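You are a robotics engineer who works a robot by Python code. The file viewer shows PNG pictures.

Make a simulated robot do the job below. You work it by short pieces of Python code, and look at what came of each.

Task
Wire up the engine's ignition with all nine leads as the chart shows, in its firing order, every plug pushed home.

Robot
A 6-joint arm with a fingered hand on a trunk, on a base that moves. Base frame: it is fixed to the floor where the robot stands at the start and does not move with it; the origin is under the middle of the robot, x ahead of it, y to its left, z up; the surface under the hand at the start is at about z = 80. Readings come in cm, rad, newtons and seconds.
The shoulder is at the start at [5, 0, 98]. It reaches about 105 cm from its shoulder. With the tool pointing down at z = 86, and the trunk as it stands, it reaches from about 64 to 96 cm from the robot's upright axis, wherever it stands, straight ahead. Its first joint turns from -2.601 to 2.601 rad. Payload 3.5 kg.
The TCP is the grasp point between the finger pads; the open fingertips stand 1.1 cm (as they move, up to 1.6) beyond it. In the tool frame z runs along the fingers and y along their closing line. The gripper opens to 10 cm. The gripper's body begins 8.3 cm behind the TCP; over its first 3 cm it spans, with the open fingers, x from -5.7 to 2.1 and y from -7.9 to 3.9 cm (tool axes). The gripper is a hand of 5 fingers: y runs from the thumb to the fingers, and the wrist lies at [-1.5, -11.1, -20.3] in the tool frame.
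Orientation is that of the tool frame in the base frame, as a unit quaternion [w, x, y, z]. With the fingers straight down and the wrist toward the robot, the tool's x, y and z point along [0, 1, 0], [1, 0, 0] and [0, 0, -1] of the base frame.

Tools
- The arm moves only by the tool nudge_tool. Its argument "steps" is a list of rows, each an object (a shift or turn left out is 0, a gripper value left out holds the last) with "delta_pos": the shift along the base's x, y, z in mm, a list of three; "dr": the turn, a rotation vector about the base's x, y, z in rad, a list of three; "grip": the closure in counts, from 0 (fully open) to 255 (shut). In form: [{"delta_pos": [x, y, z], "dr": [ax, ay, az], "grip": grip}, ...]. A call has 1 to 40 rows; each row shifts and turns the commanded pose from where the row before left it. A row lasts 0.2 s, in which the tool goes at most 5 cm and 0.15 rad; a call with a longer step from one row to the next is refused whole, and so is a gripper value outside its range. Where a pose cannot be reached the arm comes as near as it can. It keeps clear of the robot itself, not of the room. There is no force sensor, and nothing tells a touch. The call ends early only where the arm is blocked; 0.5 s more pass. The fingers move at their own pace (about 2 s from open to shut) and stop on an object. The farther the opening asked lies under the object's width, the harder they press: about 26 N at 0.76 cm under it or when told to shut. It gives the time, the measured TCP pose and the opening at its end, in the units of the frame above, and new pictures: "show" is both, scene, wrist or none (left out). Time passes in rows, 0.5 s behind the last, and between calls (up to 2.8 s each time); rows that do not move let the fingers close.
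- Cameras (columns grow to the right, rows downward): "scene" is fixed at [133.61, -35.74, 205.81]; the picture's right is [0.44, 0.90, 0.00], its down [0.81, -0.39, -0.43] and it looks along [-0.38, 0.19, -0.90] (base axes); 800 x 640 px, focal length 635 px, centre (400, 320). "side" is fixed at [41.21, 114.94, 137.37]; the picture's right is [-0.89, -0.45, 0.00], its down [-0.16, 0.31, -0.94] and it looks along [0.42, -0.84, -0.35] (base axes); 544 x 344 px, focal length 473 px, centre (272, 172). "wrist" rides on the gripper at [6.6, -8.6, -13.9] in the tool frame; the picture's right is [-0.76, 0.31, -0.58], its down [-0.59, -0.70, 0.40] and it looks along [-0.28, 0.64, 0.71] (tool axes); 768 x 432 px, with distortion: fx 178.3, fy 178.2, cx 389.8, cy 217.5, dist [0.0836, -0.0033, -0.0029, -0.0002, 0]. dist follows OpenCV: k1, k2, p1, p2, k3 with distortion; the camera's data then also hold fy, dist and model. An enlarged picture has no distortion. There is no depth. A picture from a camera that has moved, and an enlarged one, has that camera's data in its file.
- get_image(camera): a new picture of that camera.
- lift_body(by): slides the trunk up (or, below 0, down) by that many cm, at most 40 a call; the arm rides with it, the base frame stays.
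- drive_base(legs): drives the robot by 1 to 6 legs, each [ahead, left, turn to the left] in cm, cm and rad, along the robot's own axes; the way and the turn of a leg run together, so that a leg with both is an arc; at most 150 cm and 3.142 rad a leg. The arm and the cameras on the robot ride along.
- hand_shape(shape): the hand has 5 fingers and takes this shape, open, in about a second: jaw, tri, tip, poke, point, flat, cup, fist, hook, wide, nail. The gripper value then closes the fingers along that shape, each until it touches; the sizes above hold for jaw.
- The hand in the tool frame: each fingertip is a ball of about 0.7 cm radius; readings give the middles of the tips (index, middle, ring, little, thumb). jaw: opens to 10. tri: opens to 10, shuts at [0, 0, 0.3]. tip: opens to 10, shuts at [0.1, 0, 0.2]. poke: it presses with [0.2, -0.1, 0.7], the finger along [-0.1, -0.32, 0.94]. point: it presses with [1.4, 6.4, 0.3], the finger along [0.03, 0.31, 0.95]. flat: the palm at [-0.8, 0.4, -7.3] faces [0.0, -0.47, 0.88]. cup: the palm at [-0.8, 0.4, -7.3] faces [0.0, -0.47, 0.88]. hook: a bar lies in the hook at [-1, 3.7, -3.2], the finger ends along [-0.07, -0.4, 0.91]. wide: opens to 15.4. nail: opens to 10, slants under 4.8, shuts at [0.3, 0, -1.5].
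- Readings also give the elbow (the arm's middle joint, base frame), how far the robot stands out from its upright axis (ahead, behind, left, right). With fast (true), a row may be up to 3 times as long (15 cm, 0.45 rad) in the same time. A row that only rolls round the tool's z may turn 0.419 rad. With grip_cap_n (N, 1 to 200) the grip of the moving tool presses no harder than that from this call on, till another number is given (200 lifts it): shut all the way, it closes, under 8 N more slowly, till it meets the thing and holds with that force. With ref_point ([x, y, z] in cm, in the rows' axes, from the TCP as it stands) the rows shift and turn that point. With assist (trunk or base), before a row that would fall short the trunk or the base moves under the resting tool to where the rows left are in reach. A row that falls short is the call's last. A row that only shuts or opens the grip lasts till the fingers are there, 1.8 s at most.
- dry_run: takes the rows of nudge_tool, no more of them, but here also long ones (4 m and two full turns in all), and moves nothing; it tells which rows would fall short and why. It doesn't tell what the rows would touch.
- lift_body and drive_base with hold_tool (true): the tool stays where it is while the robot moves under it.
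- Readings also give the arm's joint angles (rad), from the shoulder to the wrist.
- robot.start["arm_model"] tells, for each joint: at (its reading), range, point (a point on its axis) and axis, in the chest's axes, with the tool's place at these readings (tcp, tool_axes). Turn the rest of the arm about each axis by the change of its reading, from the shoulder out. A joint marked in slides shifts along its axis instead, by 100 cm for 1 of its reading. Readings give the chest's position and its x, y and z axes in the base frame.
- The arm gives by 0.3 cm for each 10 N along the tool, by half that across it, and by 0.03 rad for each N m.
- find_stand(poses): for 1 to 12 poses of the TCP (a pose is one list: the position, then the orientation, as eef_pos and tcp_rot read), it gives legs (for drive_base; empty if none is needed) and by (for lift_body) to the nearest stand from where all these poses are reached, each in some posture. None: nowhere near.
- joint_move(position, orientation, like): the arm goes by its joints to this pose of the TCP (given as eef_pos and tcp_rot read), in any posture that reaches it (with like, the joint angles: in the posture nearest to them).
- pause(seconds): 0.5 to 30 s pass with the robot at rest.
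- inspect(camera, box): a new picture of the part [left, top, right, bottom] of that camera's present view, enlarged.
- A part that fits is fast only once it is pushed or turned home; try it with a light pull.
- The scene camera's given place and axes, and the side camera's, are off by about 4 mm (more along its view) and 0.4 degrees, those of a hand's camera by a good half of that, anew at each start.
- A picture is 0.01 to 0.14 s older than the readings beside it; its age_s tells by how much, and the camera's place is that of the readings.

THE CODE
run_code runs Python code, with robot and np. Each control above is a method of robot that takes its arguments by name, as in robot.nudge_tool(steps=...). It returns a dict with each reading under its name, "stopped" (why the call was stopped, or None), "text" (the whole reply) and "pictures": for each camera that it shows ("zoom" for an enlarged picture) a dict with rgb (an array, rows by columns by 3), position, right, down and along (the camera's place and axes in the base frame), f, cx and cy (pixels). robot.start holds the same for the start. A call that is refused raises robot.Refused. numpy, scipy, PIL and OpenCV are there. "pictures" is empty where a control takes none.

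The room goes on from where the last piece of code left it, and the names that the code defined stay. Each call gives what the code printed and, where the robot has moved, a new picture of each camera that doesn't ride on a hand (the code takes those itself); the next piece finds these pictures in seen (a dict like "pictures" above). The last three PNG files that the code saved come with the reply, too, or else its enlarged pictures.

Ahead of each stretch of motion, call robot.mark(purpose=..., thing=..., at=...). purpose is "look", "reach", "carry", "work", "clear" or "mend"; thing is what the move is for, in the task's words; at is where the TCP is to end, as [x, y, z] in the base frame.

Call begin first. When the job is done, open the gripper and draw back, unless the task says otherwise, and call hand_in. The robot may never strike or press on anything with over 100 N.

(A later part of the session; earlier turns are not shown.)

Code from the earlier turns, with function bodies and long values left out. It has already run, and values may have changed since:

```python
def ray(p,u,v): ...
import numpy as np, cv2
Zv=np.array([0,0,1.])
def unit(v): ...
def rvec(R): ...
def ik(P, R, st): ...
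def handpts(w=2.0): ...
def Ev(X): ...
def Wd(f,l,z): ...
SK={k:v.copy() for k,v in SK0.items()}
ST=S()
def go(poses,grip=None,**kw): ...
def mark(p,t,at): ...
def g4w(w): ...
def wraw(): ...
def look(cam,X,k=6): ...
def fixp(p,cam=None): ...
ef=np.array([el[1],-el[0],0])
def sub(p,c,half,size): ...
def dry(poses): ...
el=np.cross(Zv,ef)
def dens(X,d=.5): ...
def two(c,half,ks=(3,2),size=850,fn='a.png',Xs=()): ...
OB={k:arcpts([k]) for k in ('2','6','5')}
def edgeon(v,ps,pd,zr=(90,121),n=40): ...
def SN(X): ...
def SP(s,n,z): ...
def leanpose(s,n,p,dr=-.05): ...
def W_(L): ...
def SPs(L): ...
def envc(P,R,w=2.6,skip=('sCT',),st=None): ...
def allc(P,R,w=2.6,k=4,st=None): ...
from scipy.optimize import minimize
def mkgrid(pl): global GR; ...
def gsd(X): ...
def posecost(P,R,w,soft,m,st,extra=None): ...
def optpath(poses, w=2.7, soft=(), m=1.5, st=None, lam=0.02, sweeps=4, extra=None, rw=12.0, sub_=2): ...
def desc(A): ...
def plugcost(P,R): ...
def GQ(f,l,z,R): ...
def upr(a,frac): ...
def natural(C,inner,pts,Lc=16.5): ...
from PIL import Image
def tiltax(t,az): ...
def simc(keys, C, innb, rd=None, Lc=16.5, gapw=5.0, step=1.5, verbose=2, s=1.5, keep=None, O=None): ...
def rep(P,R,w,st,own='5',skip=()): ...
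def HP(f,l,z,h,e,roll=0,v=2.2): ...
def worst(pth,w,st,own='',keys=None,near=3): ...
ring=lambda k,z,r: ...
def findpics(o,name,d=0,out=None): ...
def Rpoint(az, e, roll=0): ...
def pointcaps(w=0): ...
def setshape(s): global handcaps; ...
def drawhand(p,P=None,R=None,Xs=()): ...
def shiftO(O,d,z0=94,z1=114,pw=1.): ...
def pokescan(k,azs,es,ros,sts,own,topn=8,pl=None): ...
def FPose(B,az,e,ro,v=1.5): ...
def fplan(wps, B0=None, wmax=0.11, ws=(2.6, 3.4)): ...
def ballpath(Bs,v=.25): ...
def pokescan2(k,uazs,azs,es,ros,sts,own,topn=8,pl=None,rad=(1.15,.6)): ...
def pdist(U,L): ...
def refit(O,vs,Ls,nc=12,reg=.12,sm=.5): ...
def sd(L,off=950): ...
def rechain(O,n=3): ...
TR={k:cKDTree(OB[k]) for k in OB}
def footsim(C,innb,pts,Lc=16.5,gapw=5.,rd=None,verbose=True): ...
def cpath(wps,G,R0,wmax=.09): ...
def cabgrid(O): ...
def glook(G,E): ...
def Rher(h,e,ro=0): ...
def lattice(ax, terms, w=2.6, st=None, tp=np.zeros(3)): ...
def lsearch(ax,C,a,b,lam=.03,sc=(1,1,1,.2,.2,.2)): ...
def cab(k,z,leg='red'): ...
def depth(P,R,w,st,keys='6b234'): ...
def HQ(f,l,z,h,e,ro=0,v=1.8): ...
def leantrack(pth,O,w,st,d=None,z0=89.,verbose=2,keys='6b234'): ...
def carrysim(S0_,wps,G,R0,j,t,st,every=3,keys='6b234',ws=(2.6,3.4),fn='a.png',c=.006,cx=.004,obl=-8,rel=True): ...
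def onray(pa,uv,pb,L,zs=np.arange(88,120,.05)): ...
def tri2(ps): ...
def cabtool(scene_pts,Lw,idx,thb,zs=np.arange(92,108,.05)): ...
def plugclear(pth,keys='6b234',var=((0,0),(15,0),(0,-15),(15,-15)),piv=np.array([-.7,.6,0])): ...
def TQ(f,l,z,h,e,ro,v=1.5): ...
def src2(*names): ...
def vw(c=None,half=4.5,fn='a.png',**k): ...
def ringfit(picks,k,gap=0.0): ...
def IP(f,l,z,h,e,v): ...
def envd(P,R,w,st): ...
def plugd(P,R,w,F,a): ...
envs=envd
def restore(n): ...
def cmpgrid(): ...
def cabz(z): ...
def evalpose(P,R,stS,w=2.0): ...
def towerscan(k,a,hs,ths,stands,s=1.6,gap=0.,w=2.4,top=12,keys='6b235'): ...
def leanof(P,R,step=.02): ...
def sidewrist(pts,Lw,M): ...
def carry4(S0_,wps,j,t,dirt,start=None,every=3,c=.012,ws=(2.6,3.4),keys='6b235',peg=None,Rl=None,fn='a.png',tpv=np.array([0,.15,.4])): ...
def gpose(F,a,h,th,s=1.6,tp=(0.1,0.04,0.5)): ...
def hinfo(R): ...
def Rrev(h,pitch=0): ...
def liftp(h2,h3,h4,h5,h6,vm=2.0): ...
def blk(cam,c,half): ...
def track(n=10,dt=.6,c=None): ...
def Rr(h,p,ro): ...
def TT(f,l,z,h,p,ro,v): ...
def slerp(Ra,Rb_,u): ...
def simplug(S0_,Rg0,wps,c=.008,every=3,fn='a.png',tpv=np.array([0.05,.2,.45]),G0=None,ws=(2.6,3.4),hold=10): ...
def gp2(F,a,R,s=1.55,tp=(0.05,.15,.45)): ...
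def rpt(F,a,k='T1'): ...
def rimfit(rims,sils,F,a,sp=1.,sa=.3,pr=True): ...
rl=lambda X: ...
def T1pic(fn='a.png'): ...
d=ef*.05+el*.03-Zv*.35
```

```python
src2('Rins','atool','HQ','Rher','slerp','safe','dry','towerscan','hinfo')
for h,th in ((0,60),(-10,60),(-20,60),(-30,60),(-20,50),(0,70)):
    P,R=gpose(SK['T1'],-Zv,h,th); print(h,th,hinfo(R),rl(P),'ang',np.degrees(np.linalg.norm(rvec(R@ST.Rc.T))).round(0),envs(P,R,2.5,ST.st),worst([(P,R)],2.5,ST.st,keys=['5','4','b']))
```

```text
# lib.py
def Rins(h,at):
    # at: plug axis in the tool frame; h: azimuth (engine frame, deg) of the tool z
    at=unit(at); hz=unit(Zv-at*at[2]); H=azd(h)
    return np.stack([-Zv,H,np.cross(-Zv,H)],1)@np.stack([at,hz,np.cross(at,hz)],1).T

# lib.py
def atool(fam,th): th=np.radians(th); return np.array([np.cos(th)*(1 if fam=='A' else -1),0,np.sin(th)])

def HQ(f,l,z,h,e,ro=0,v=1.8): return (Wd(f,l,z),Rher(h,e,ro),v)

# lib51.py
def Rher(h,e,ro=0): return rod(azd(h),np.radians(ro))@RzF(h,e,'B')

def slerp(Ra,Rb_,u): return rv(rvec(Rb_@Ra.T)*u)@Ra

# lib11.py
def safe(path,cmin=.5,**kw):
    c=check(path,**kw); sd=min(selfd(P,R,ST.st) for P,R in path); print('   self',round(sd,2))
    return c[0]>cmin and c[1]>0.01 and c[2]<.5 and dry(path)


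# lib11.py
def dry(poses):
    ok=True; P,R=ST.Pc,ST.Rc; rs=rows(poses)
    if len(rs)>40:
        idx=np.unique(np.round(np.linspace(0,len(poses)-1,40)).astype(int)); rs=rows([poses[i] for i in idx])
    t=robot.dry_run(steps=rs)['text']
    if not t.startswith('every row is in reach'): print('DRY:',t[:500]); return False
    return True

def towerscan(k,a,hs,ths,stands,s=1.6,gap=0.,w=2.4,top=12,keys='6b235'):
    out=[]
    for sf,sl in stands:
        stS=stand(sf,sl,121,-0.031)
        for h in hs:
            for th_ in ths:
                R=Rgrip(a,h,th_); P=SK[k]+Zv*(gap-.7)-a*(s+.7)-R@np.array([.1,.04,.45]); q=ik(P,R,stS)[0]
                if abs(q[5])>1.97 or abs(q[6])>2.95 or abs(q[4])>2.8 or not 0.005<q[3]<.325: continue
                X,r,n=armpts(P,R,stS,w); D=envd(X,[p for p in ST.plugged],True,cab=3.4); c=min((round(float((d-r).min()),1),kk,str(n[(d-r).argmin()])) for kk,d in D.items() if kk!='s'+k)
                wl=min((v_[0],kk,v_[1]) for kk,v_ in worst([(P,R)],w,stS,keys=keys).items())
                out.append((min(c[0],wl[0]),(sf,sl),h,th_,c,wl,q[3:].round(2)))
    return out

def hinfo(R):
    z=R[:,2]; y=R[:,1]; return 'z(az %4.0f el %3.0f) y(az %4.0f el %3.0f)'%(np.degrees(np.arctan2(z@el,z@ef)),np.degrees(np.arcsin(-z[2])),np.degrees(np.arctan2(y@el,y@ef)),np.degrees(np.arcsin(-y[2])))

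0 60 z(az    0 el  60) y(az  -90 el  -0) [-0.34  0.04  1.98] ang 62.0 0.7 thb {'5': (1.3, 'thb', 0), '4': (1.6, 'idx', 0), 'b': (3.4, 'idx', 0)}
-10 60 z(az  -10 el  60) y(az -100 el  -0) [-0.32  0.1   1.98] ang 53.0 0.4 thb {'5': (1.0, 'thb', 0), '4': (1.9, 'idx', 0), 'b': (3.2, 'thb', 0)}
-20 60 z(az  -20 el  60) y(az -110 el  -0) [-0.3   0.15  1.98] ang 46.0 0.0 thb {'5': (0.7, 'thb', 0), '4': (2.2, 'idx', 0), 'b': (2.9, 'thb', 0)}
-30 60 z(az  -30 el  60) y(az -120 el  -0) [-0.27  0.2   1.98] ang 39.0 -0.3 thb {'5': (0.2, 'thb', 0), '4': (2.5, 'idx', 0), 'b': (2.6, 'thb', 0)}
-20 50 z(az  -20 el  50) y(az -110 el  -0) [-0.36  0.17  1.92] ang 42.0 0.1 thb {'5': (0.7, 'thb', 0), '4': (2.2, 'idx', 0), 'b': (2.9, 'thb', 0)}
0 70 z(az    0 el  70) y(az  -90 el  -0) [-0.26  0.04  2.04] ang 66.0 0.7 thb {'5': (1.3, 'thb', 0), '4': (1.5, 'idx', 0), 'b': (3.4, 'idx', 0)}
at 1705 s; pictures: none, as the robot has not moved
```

```python
c=Wd(-15,8,103)
v=two(c,17,(3,2),900,'a.png',Xs=[OB['1']])
wraw(); p=sub(fixp(look('wrist',SK['T1']+Zv*5,1.5)),SK['T1']+Zv*5,12,900); Image.fromarray(p['rgb']).save('b.png')
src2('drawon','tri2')
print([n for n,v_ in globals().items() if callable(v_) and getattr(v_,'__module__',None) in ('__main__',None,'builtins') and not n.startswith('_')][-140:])
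```

```text
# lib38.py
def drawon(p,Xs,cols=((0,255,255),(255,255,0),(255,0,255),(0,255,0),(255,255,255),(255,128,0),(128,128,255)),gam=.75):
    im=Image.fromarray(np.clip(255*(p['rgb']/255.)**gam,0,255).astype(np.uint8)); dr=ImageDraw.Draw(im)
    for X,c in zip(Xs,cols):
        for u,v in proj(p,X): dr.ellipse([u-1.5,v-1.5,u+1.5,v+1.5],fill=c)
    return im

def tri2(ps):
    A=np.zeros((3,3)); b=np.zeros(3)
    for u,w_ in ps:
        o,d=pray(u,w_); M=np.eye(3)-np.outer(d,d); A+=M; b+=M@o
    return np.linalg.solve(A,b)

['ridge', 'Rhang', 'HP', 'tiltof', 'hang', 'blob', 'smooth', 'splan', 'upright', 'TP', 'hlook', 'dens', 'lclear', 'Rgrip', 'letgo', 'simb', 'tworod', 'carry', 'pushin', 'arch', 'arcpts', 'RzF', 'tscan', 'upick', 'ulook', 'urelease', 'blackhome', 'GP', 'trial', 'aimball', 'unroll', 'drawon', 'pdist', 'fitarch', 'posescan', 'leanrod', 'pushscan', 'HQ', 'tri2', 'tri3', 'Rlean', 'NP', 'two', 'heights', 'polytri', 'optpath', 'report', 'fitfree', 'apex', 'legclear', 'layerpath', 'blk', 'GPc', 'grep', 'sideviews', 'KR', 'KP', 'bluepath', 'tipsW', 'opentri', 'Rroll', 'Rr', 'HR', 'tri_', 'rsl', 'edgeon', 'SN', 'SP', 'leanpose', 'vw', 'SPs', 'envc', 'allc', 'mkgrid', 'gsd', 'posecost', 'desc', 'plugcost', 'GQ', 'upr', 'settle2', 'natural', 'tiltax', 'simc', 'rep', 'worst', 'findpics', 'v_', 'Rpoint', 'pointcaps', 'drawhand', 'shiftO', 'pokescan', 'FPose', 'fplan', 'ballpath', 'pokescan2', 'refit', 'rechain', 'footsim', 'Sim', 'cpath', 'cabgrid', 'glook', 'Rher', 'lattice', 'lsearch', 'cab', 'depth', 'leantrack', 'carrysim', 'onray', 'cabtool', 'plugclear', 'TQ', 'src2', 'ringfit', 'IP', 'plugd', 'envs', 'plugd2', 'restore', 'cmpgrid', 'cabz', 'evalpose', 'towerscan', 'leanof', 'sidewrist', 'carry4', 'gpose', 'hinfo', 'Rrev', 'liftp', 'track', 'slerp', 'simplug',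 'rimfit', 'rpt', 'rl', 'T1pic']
at 1705 s; pictures: a.png, b.png
```

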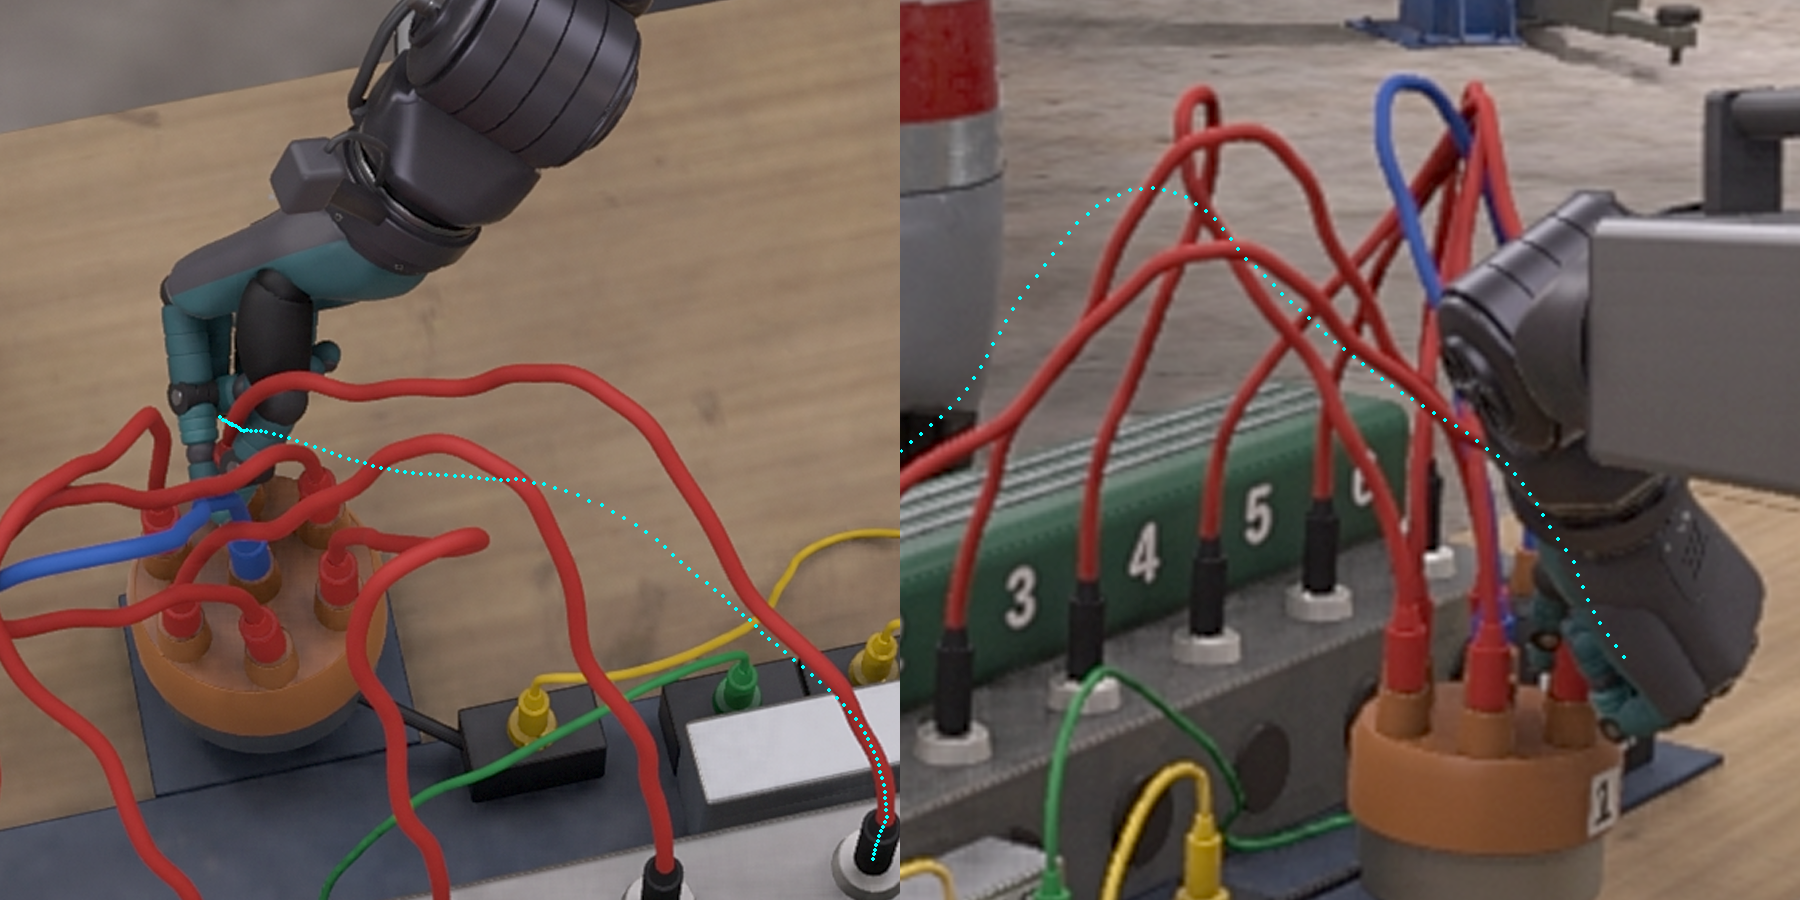

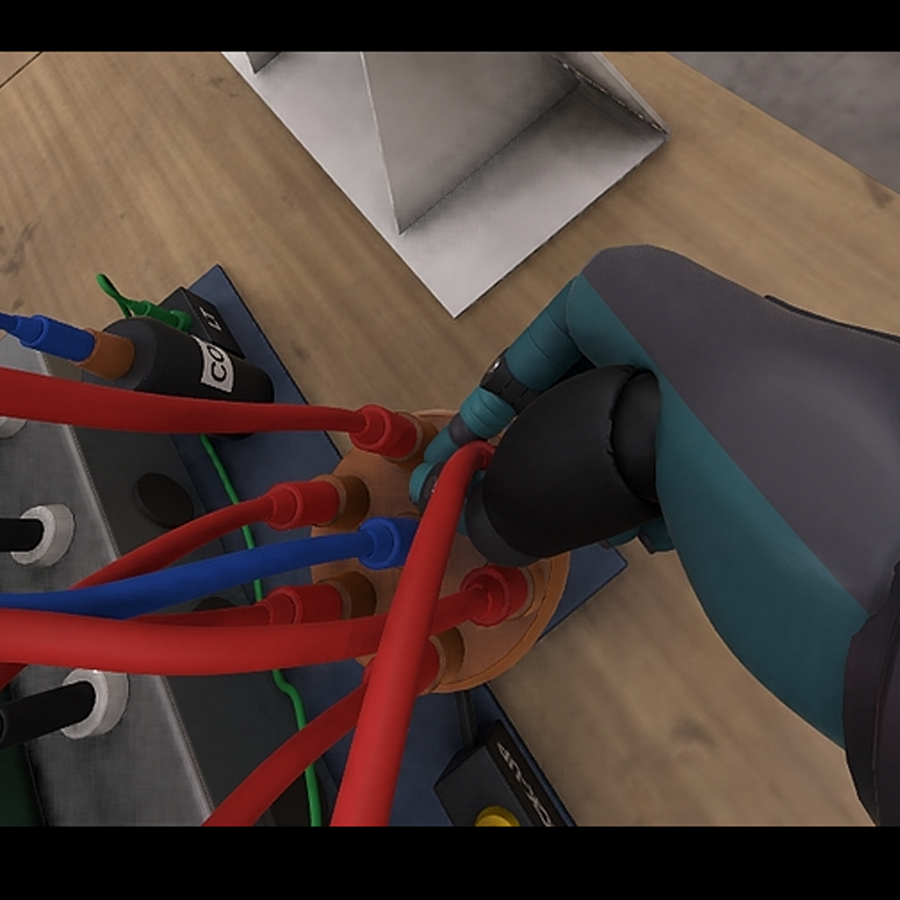

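```python
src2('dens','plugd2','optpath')
def densp(pl,n=30):
    pl=np.array(pl,float); return np.vstack([np.linspace(pl[i],pl[i+1],n,endpoint=False) for i in range(len(pl)-1)]+[pl[-1:]])
def cross2(pa,ua,pb,plb):
    o,d=ray(pa,*ua); best=None
    for ub in densp(plb):
        o2,d2=ray(pb,*ub); n=np.cross(d,d2); dist=abs((o2-o)@unit(n)); t=np.cross(o2-o,d2)@n/(n@n)
        if best is None or dist<best[0]: best=(dist,o+t*d)
    return best
wl=[(485,455),(460,470),(435,540),(405,640),(380,730),(360,820)]
sl_=[(x-900,y) for x,y in [(1480,440),(1400,375),(1330,310),(1260,255),(1210,250),(1150,285),(1080,345),(1010,420),(940,455),(900,480)]]
for ua in [(232,415),(255,390),(295,380),(340,385),(400,390),(460,385),(520,373),(570,375),(620,400),(660,440),(700,520),(745,595),(800,650),(850,705)]:
    a1_=cross2(v[0],ua,p,wl); a2_=cross2(v[0],ua,v[1],sl_)
    print(ua,'w',round(a1_[0],2),Ev(a1_[1])[0].round(1),'s',round(a2_[0],2),Ev(a2_[1])[0].round(1))
```

```text
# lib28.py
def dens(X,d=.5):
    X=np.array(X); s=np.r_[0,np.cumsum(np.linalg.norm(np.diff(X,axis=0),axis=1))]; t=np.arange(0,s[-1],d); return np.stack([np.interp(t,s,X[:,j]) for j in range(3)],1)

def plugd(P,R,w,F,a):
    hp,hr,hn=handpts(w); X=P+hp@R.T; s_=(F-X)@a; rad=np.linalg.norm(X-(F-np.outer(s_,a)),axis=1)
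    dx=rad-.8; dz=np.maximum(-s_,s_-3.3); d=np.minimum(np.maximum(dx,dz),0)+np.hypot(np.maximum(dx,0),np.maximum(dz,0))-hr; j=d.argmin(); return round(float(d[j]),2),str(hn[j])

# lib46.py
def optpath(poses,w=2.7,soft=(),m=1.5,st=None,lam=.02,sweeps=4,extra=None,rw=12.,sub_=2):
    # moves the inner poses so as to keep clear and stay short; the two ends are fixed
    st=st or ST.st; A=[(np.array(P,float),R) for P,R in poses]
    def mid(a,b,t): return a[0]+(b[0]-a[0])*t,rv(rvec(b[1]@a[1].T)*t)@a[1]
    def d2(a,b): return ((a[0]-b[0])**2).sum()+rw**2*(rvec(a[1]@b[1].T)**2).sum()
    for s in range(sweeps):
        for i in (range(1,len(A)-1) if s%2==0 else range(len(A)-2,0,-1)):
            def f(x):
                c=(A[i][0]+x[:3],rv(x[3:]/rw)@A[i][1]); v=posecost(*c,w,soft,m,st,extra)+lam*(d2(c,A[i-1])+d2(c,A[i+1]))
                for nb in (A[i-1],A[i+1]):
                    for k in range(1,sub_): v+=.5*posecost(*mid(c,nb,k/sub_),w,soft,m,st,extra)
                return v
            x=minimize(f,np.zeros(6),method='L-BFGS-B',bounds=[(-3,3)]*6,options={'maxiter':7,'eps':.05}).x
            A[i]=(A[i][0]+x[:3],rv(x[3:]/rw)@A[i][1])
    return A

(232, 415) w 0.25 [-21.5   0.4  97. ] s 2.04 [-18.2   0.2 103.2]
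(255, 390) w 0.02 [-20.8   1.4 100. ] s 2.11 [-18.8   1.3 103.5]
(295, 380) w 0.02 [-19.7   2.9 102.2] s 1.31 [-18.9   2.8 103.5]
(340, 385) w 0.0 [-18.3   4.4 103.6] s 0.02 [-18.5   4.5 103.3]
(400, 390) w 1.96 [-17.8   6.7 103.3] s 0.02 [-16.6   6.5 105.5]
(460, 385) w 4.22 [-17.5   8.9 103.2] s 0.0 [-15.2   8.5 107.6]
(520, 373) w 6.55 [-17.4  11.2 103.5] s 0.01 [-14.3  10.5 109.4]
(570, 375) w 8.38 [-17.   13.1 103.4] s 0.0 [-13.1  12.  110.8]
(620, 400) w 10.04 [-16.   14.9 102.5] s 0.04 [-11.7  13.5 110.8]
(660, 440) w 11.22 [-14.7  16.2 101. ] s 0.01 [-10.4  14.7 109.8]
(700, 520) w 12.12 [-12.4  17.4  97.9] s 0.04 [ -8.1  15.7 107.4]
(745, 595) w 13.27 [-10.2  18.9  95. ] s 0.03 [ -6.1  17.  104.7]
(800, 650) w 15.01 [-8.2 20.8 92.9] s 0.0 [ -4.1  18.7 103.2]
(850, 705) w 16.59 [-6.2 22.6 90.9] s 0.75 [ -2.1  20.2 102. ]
at 1705 s; pictures: none, as the robot has not moved
```

```python
L1=np.array([Wd(*x) for x in [(-20.77,0,95.8),(-20.8,.4,97.5),(-20.3,1.3,100),(-19.3,2.8,102.2),(-18.1,4.4,103.6),(-16.4,6.5,105.5),(-15.1,8.5,107.6),(-14.2,10.5,109.4),(-13.1,12,110.8),(-11.7,13.5,110.8),(-10.4,14.7,109.8),(-8.1,15.7,107.4),(-6.1,17,104.7),(-4.1,18.7,103.2),(-1.5,20.7,100),(0,22,95)]])
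OB['1']=dens(L1,.3); TR['1']=type(TR['5'])(OB['1'])
def towd(X,k):
    Q=X-SK[k]; r=np.hypot(Q[:,0],Q[:,1]); z=Q[:,2]
    def cyl(R_,z0,z1):
        dx=r-R_; dz=np.maximum(z0-z,z-z1); return np.minimum(np.maximum(dx,dz),0)+np.hypot(np.maximum(dx,0),np.maximum(dz,0))
    return np.minimum(np.minimum(cyl(.8,0,2.45),cyl(.5,2.4,3.3)),cyl(1.05,-2.2,0))
def clr(P,R,w):
    hp,hr,hn=handpts(max(w,0.)); X=P+hp@R.T; o={}
    for k in ('T1','T5','T4','TC'):
        d=towd(X,k)-hr; j=d.argmin(); o[k]=(round(float(d[j]),2),str(hn[j]))
    for k in ('1','5','4','b'):
        d=TR[k].query(X)[0]-hr-.35; j=d.argmin(); o[k]=(round(float(d[j]),2),str(hn[j]))
    return o
print('now',clr(ST.P,ST.R,0))
for h,th,ro in ((0,60,0),(-10,50,0),(-15,45,0),(-20,45,5),(-10,45,0),(-5,50,0)):
    R=Rher(h,th,ro); P=SK['T1']+Zv*1.5-R@np.array([.1,.04,.5])
    print(h,th,ro,hinfo(R),'ang',np.degrees(np.linalg.norm(rvec(R@ST.Rc.T))).round(0),clr(P,R,2.3),envs(P,R,2.3,ST.st),ik(P,R,ST.st)[0].round(2))
```

```text
now {'T1': (-0.21, 'thb'), 'T5': (0.79, 'thb'), 'T4': (0.82, 'idx'), 'TC': (0.79, 'thb'), '1': (0.26, 'thb'), '5': (0.82, 'thb'), '4': (1.39, 'idx'), 'b': (1.34, 'thb')}
0 60 0 z(az    0 el  60) y(az  -90 el  -0) ang 62.0 {'T1': (0.27, 'idx'), 'T5': (0.86, 'thb'), 'T4': (0.96, 'idx'), 'TC': (2.78, 'idx'), '1': (1.03, 'idx'), '5': (1.39, 'thb'), '4': (1.62, 'idx'), 'b': (3.38, 'idx')} 0.8 thb [ 0.92  1.41  0.    0.13 -0.33 -0.64  1.22]
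-10 50 0 z(az  -10 el  50) y(az -100 el  -0) ang 50.0 {'T1': (0.28, 'idx'), 'T5': (0.58, 'thb'), 'T4': (1.28, 'idx'), 'TC': (2.59, 'thb'), '1': (1.14, 'idx'), '5': (1.11, 'thb'), '4': (1.94, 'idx'), 'b': (3.25, 'thb')} 0.5 thb [ 0.9   1.36  0.    0.11 -0.55 -0.55  1.65]
-15 45 0 z(az  -15 el  45) y(az -105 el  -0) ang 44.0 {'T1': (0.28, 'idx'), 'T5': (0.46, 'thb'), 'T4': (1.45, 'idx'), 'TC': (2.43, 'thb'), '1': (1.2, 'idx'), '5': (0.99, 'thb'), '4': (2.11, 'idx'), 'b': (3.11, 'thb')} 0.4 thb [ 0.88  1.34  0.    0.11 -0.72 -0.52  1.92]
-20 45 5 z(az  -15 el  45) y(az -110 el   5) ang 37.0 {'T1': (0.29, 'idx'), 'T5': (0.32, 'thb'), 'T4': (1.6, 'idx'), 'TC': (2.27, 'thb'), '1': (1.34, 'idx'), '5': (0.88, 'thb'), '4': (2.24, 'idx'), 'b': (2.89, 'thb')} 0.2 thb [ 0.87  1.36  0.    0.11 -0.66 -0.61  1.97]
-10 45 0 z(az  -10 el  45) y(az -100 el  -0) ang 48.0 {'T1': (0.28, 'idx'), 'T5': (0.59, 'thb'), 'T4': (1.29, 'idx'), 'TC': (2.6, 'thb'), '1': (1.2, 'idx'), '5': (1.11, 'thb'), '4': (1.95, 'idx'), 'b': (3.26, 'thb')} 0.5 thb [ 0.91  1.34  0.    0.1  -0.58 -0.45  1.73]
-5 50 0 z(az   -5 el  50) y(az  -95 el  -0) ang 54.0 {'T1': (0.28, 'idx'), 'T5': (0.72, 'thb'), 'T4': (1.13, 'idx'), 'TC': (2.74, 'thb'), '1': (1.14, 'idx'), '5': (1.25, 'thb'), '4': (1.79, 'idx'), 'b': (3.39, 'thb')} 0.6 thb [ 0.92  1.36  0.    0.11 -0.4  -0.5   1.45]
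at 1705 s; pictures: none, as the robot has not moved
```

```python
Rg=Rher(-10,52,0); Pg=SK['T1']+Zv*1.5-Rg@np.array([.1,.04,.5])
N=9
ws=[0.0,.3,.9,1.4,1.8,2.1,2.3,2.3,2.3,2.3]
us=[0,.03,.1,.22,.38,.56,.73,.87,.96,1]
Rs=[slerp(ST.Rc,Rg,u) for u in us]
P0=ST.P.copy()
def pc(P,R,w):
    hp,hr,hn=handpts(w); X=P+hp@R.T; c=0
    for k,m in (('T1',.2),('T5',.55),('T4',.55),('TC',.55)): c+=(np.minimum(towd(X,k)-hr-m,0).min()**2)*(1 if k=='T1' else 2)
    for k in ('1','5','4','b'): c+=.3*np.minimum(TR[k].query(X)[0]-hr-.35-.4,0).min()**2
    return c
def cost(x):
    Ps=np.vstack([P0,x.reshape(-1,3),Pg]); c=sum(pc(Ps[i],Rs[i],ws[i]) for i in range(1,N))
    return 10*c+.3*(np.diff(Ps,axis=0)**2).sum()+.6*(np.diff(Ps,2,axis=0)**2).sum()
x0=np.array([P0+(Pg-P0)*u+Zv*.6*np.sin(np.pi*u) for u in np.arange(1,N)/N]).ravel()
s=minimize(cost,x0,method='L-BFGS-B',options={'maxiter':80,'eps':1e-3})
Ps=np.vstack([P0,s.x.reshape(-1,3),Pg])
for P,R,w in zip(Ps,Rs,ws): 
    o=clr(P,R,w); print(rl(P),w,{k:v_[0] for k,v_ in o.items()},o['T1'][1],envs(P,R,w,ST.st))
pth=[(P,R) for P,R in zip(Ps[1:],Rs[1:])]
print(dry(pth),[round(float(np.linalg.norm(rvec(Rs[i+1]@Rs[i].T))),3) for i in range(N)])
print(worst(pth,2.3,ST.st))
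```

```text
[ 0.71 -0.83  1.19] 0.0 {'T1': -0.2, 'T5': 0.78, 'T4': 0.82, 'TC': 0.79, '1': 0.27, '5': 0.81, '4': 1.39, 'b': 1.34} thb 0.2 idx
[ 0.85 -0.98  1.69] 0.3 {'T1': 0.04, 'T5': 1.01, 'T4': 0.64, 'TC': 0.57, '1': 0.23, '5': 0.79, '4': 1.22, 'b': 1.08} thb 0.5 thb
[ 0.68 -0.83  2.15] 0.9 {'T1': 0.14, 'T5': 0.95, 'T4': 0.83, 'TC': 0.51, '1': 0.35, '5': 0.76, '4': 1.47, 'b': 0.99} thb 0.4 thb
[ 0.52 -0.64  2.48] 1.4 {'T1': 0.17, 'T5': 0.71, 'T4': 1.0, 'TC': 0.64, '1': 0.52, '5': 0.63, '4': 1.68, 'b': 1.02} thb 0.6 thb
[ 0.27 -0.46  2.69] 1.8 {'T1': 0.19, 'T5': 0.55, 'T4': 1.17, 'TC': 1.02, '1': 0.54, '5': 0.5, '4': 1.88, 'b': 1.37} thb 0.5 thb
[-0.03 -0.29  2.81] 2.1 {'T1': 0.19, 'T5': 0.56, 'T4': 1.31, 'TC': 1.53, '1': 0.54, '5': 0.7, '4': 2.05, 'b': 1.9} thb 0.6 thb
[-0.26 -0.16  2.77] 2.3 {'T1': 0.2, 'T5': 0.55, 'T4': 1.37, 'TC': 1.99, '1': 0.68, '5': 0.97, '4': 2.12, 'b': 2.41} thb 0.5 thb
[-0.36 -0.04  2.58] 2.3 {'T1': 0.25, 'T5': 0.55, 'T4': 1.34, 'TC': 2.32, '1': 0.9, '5': 1.09, '4': 2.08, 'b': 2.78} thb 0.5 thb
[-0.38  0.03  2.25] 2.3 {'T1': 0.34, 'T5': 0.59, 'T4': 1.29, 'TC': 2.5, '1': 1.09, '5': 1.13, '4': 2.0, 'b': 3.03} thb 0.5 thb
[-0.37  0.11  1.83] 2.3 {'T1': 0.28, 'T5': 0.58, 'T4': 1.27, 'TC': 2.59, '1': 1.11, '5': 1.11, '4': 1.93, 'b': 3.24} idx 0.5 thb
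True [0.026, 0.061, 0.105, 0.14, 0.158, 0.149, 0.123, 0.079, 0.035]
{'2': (3.5, 'thb', 0), '6': (4.3, 'thb', 0), '5': (0.3, 'thb', 2), '4': (1.4, 'idx', 0), '3': (3.2, 'thb', 0), 'b': (0.4, 'thb', 0), '1': (0.3, 'mid', 0), '1c': (0.8, 'thb', 0)}
at 1705 s; pictures: scene, side
```

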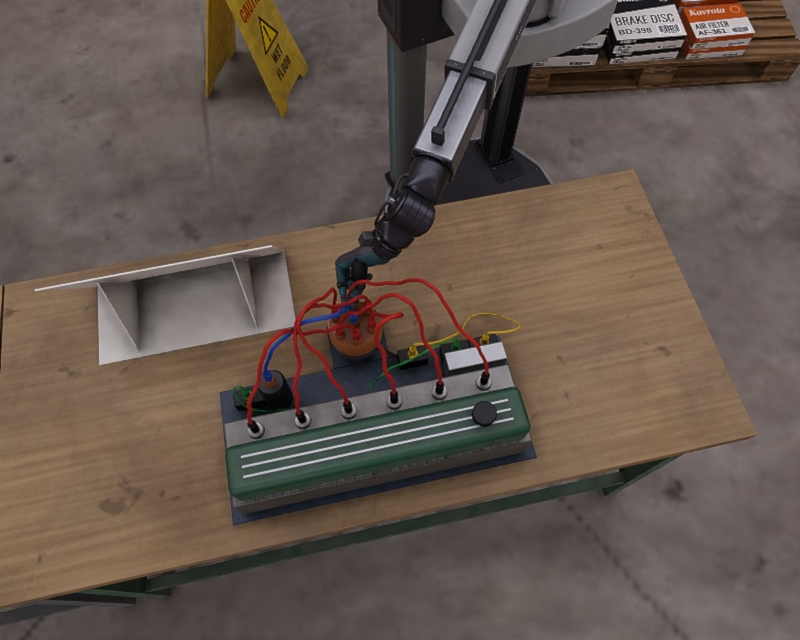

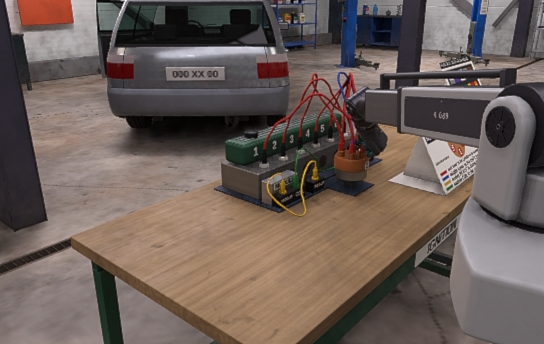

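```python
from scipy.interpolate import CubicSpline
tt=np.arange(1,2*N+1)/2
Pi=CubicSpline(np.arange(N+1),Ps)(tt); ui=CubicSpline(np.arange(N+1),us)(tt)
pth=[(P,slerp(ST.Rc,Rg,min(max(u,0),1))) for P,u in zip(Pi,ui)]
mark('reach','red plug of lead 1, for the light pull',Pg)
go(pth,grip={0:g4w(.6),2:g4w(1.1),4:g4w(1.55),6:g4w(1.95),8:g4w(2.35)})
T1pic()
```

```text
t 1709.3 P [ 78.33 -20.64  94.39] E [-21.072  -0.133  94.39 ] err [ 0.007 -0.263  0.057] rerr [ 0.003 -0.004 -0.003] w 2.2 stopped None
   q [ 0.892  1.374  0.     0.115 -0.538 -0.59   1.623] stand [-82.718  49.188 120.94 ] -0.029 idx [0.1  1.8  0.34] thb [ 0.04 -2.05  0.31]
tcp [-0.31 -0.15  1.89] err [ 0.07 -0.25  0.06] idx [-0.34 -1.97  1.68] thb [0.28 1.83 1.68]
at 1709 s; pictures: scene, side, a.png
```

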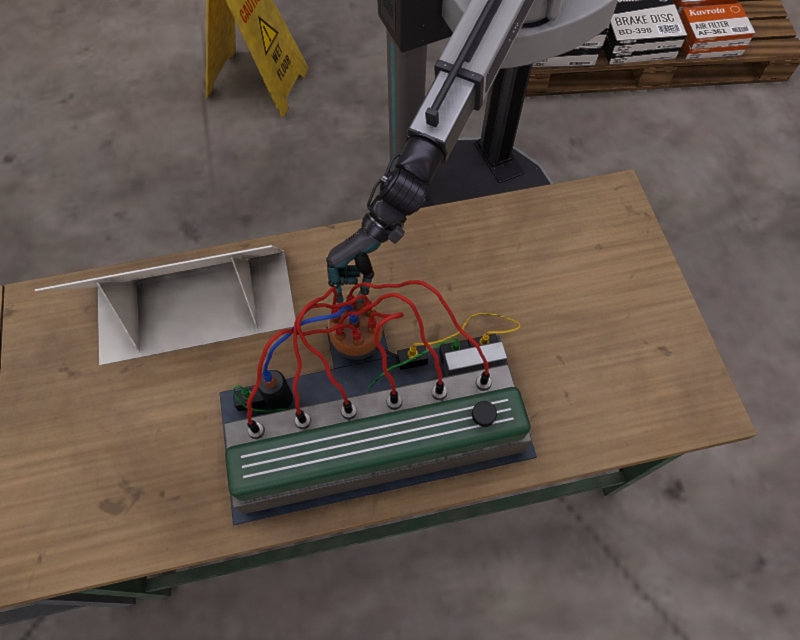

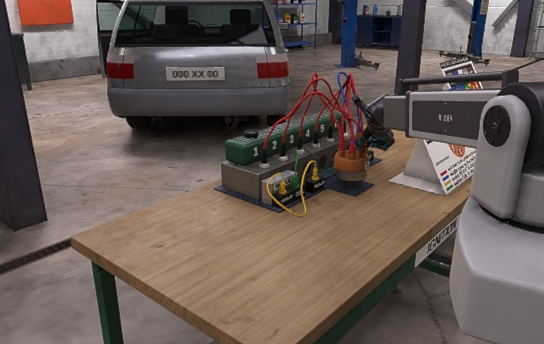

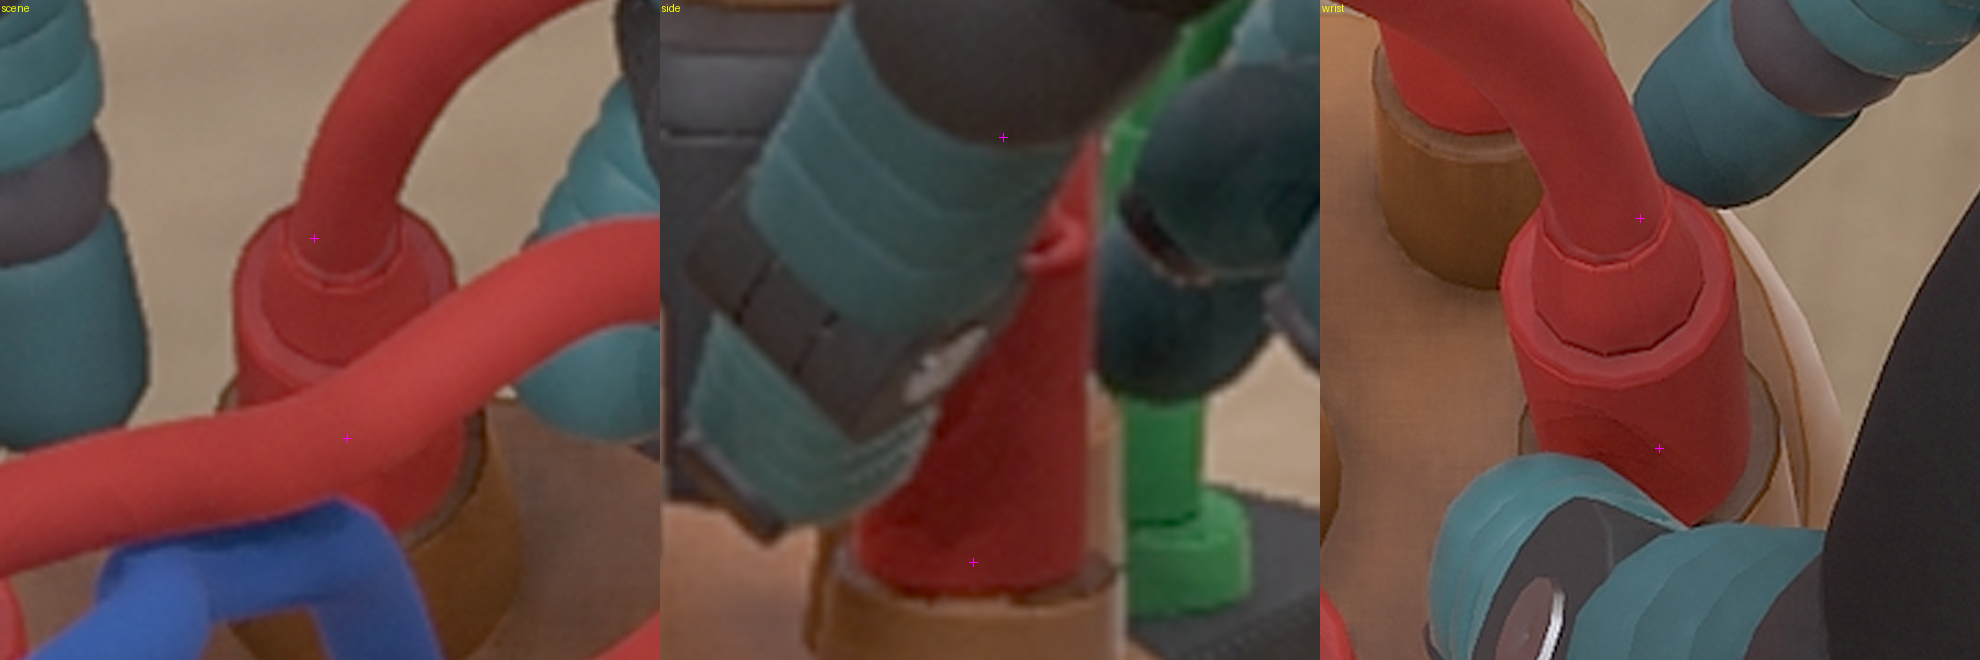

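```python
d=el*.2+ef*.05
mark('reach','red plug of lead 1',ST.Pc+d)
go([(ST.Pc+d*t,ST.Rc) for t in (.5,1,1,1,1)],grip={1:255},grip_cap_n=20)
T1pic()
```

```text
t 1710.8 P [ 78.56 -20.21  94.34] E [-20.949   0.338  94.34 ] err [ 0.142 -0.016  0.007] rerr [ 0.003 -0.004 -0.003] w 1.82 stopped None
   q [ 0.887  1.374  0.     0.115 -0.543 -0.592  1.63 ] stand [-82.681  49.207 120.94 ] -0.029 idx [0.15 1.31 0.26] thb [ 0.03 -1.07  0.07]
tcp [-0.18  0.32  1.84] err [0.14 0.02 0.01] idx [-0.14 -1.01  1.72] thb [0.07 1.37 1.81]
at 1711 s; pictures: scene, side, a.png
```

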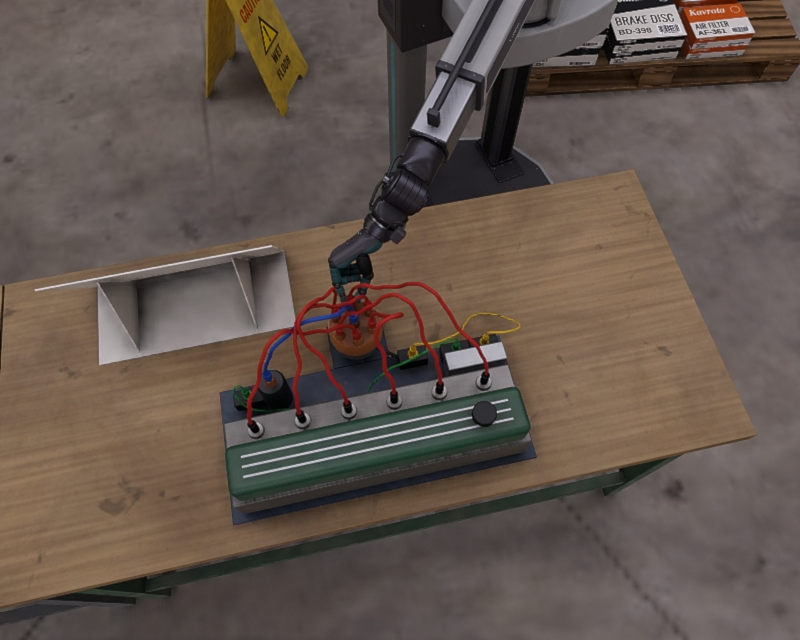

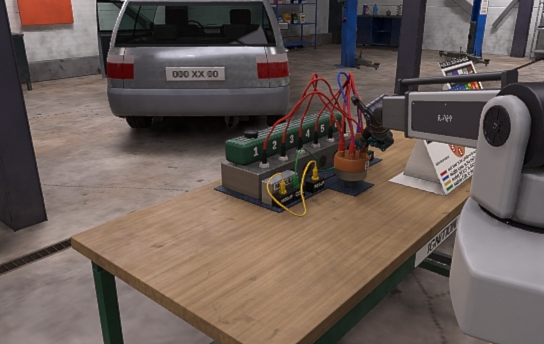

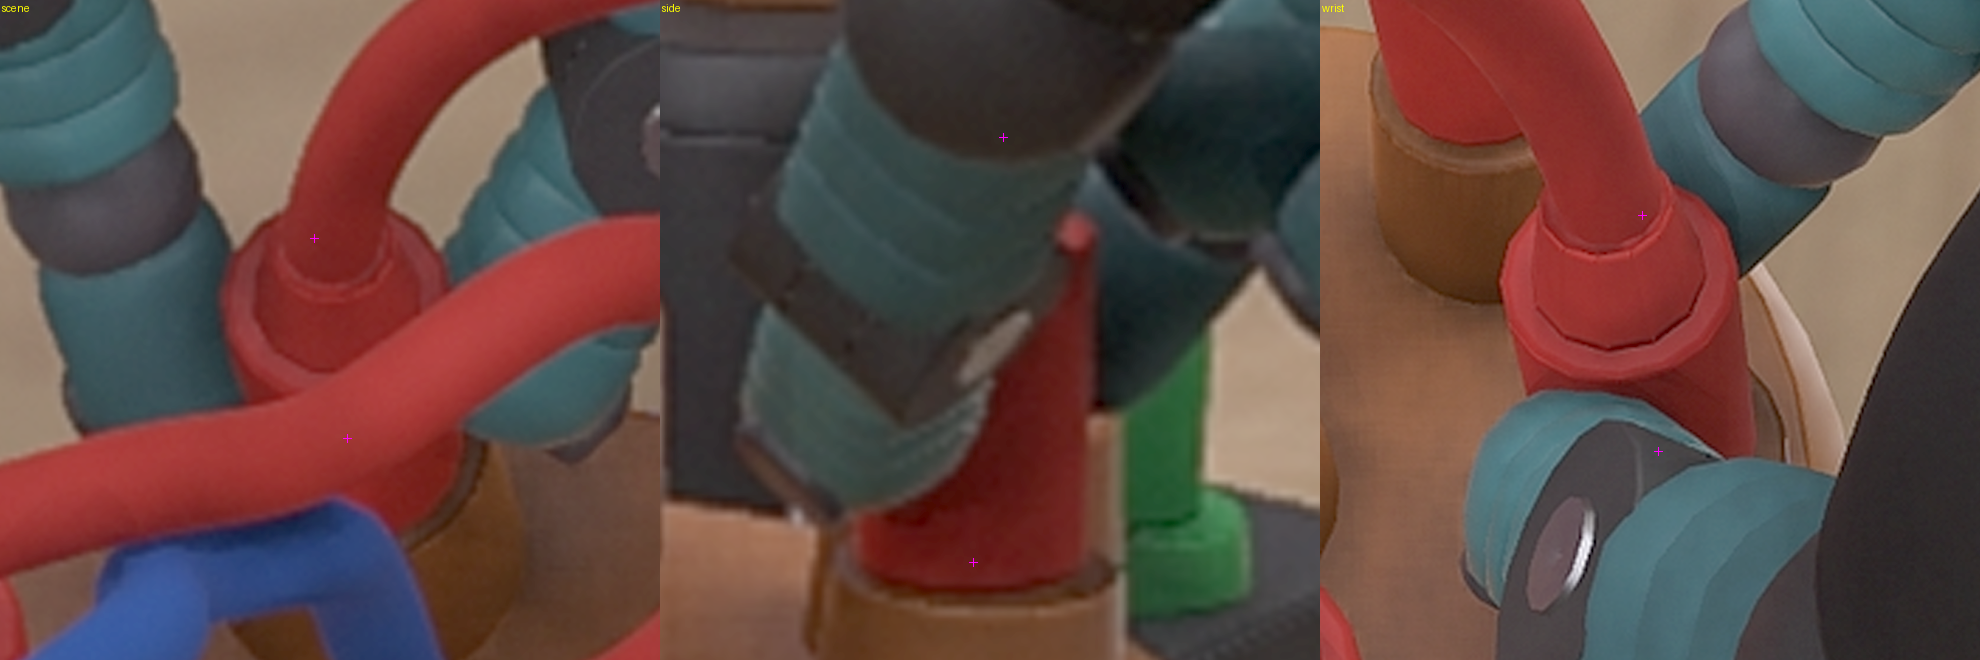

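```python
Pn1=ST.Pc.copy()
d=-el*.1-ef*.08-Zv*.85
mark('work','press red plug 1 home in tower 1',ST.Pc+d)
go([(ST.Pc+d*t,ST.Rc) for t in (.33,.67,1)])
T1pic()
```

```text
t 1711.8 P [ 78.41 -20.27  94.02] E [-21.081   0.245  94.02 ] err [0.093 0.003 0.537] rerr [-0.002 -0.009 -0.003] w 1.82 stopped None
   q [ 0.89   1.365  0.     0.115 -0.546 -0.578  1.635] stand [-82.762  49.373 121.03 ] -0.029 idx [0.15 1.31 0.26] thb [ 0.28 -1.07  0.24]
tcp [-0.31  0.23  1.52] err [0.09 0.02 0.54] idx [-0.27 -1.11  1.41] thb [0.24 1.22 1.51]
at 1712 s; pictures: scene, side, a.png
```

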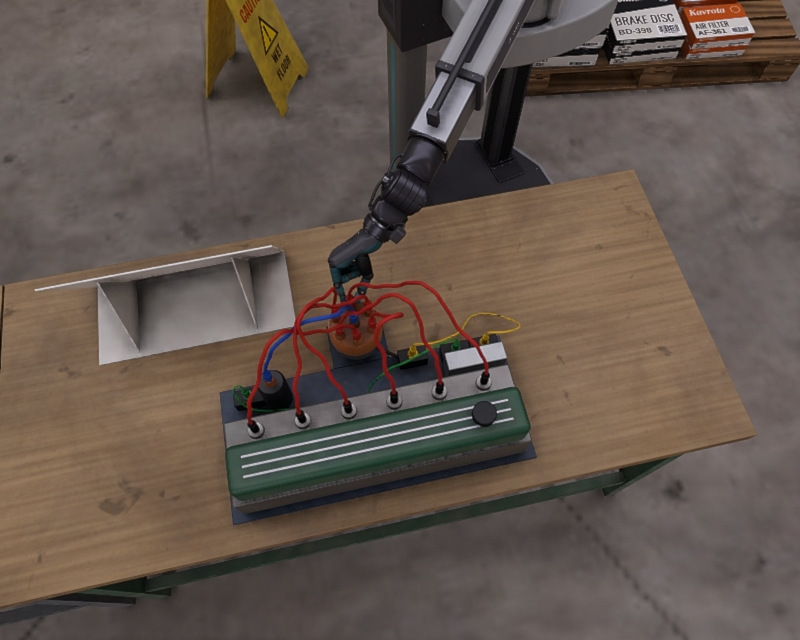

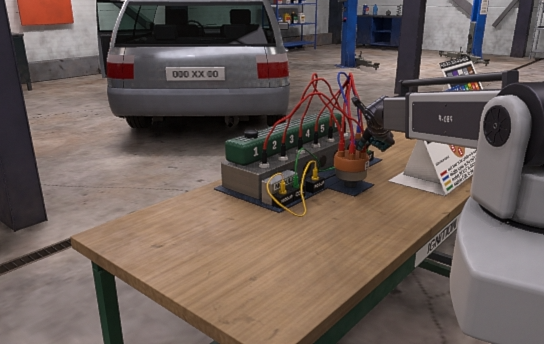

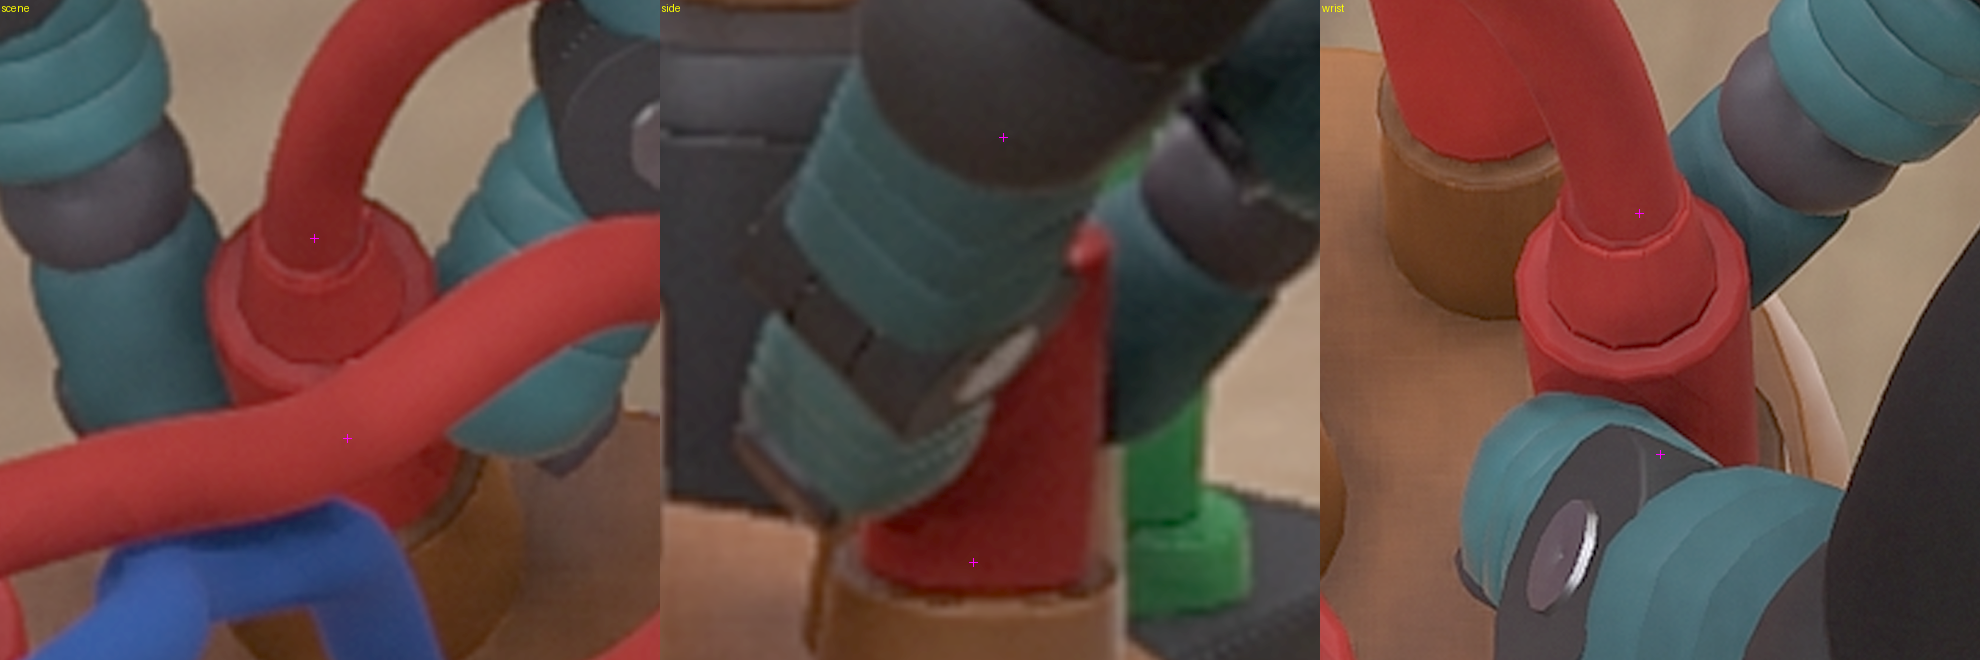

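```python
d=Zv*(.537+.42)
mark('work','light pull on red plug 1',ST.Pc+d)
go([(ST.Pc+d*t,ST.Rc) for t in (.4,.75,1)])
T1pic()
```

```text
t 1712.5 P [ 78.59 -20.14  94.2 ] E [-20.936   0.414  94.2  ] err [ 0.273  0.133 -0.24 ] rerr [ 0.003 -0.002 -0.001] w 1.79 stopped None
   q [ 0.888  1.374  0.     0.113 -0.541 -0.592  1.625] stand [-82.656  49.275 120.96 ] -0.029 idx [0.15 1.31 0.26] thb [ 0.12 -1.15  0.19]
tcp [-0.17  0.4   1.7 ] err [ 0.23  0.19 -0.24] idx [-0.13 -0.94  1.58] thb [0.24 1.49 1.63]
at 1713 s; pictures: scene, side, a.png
```

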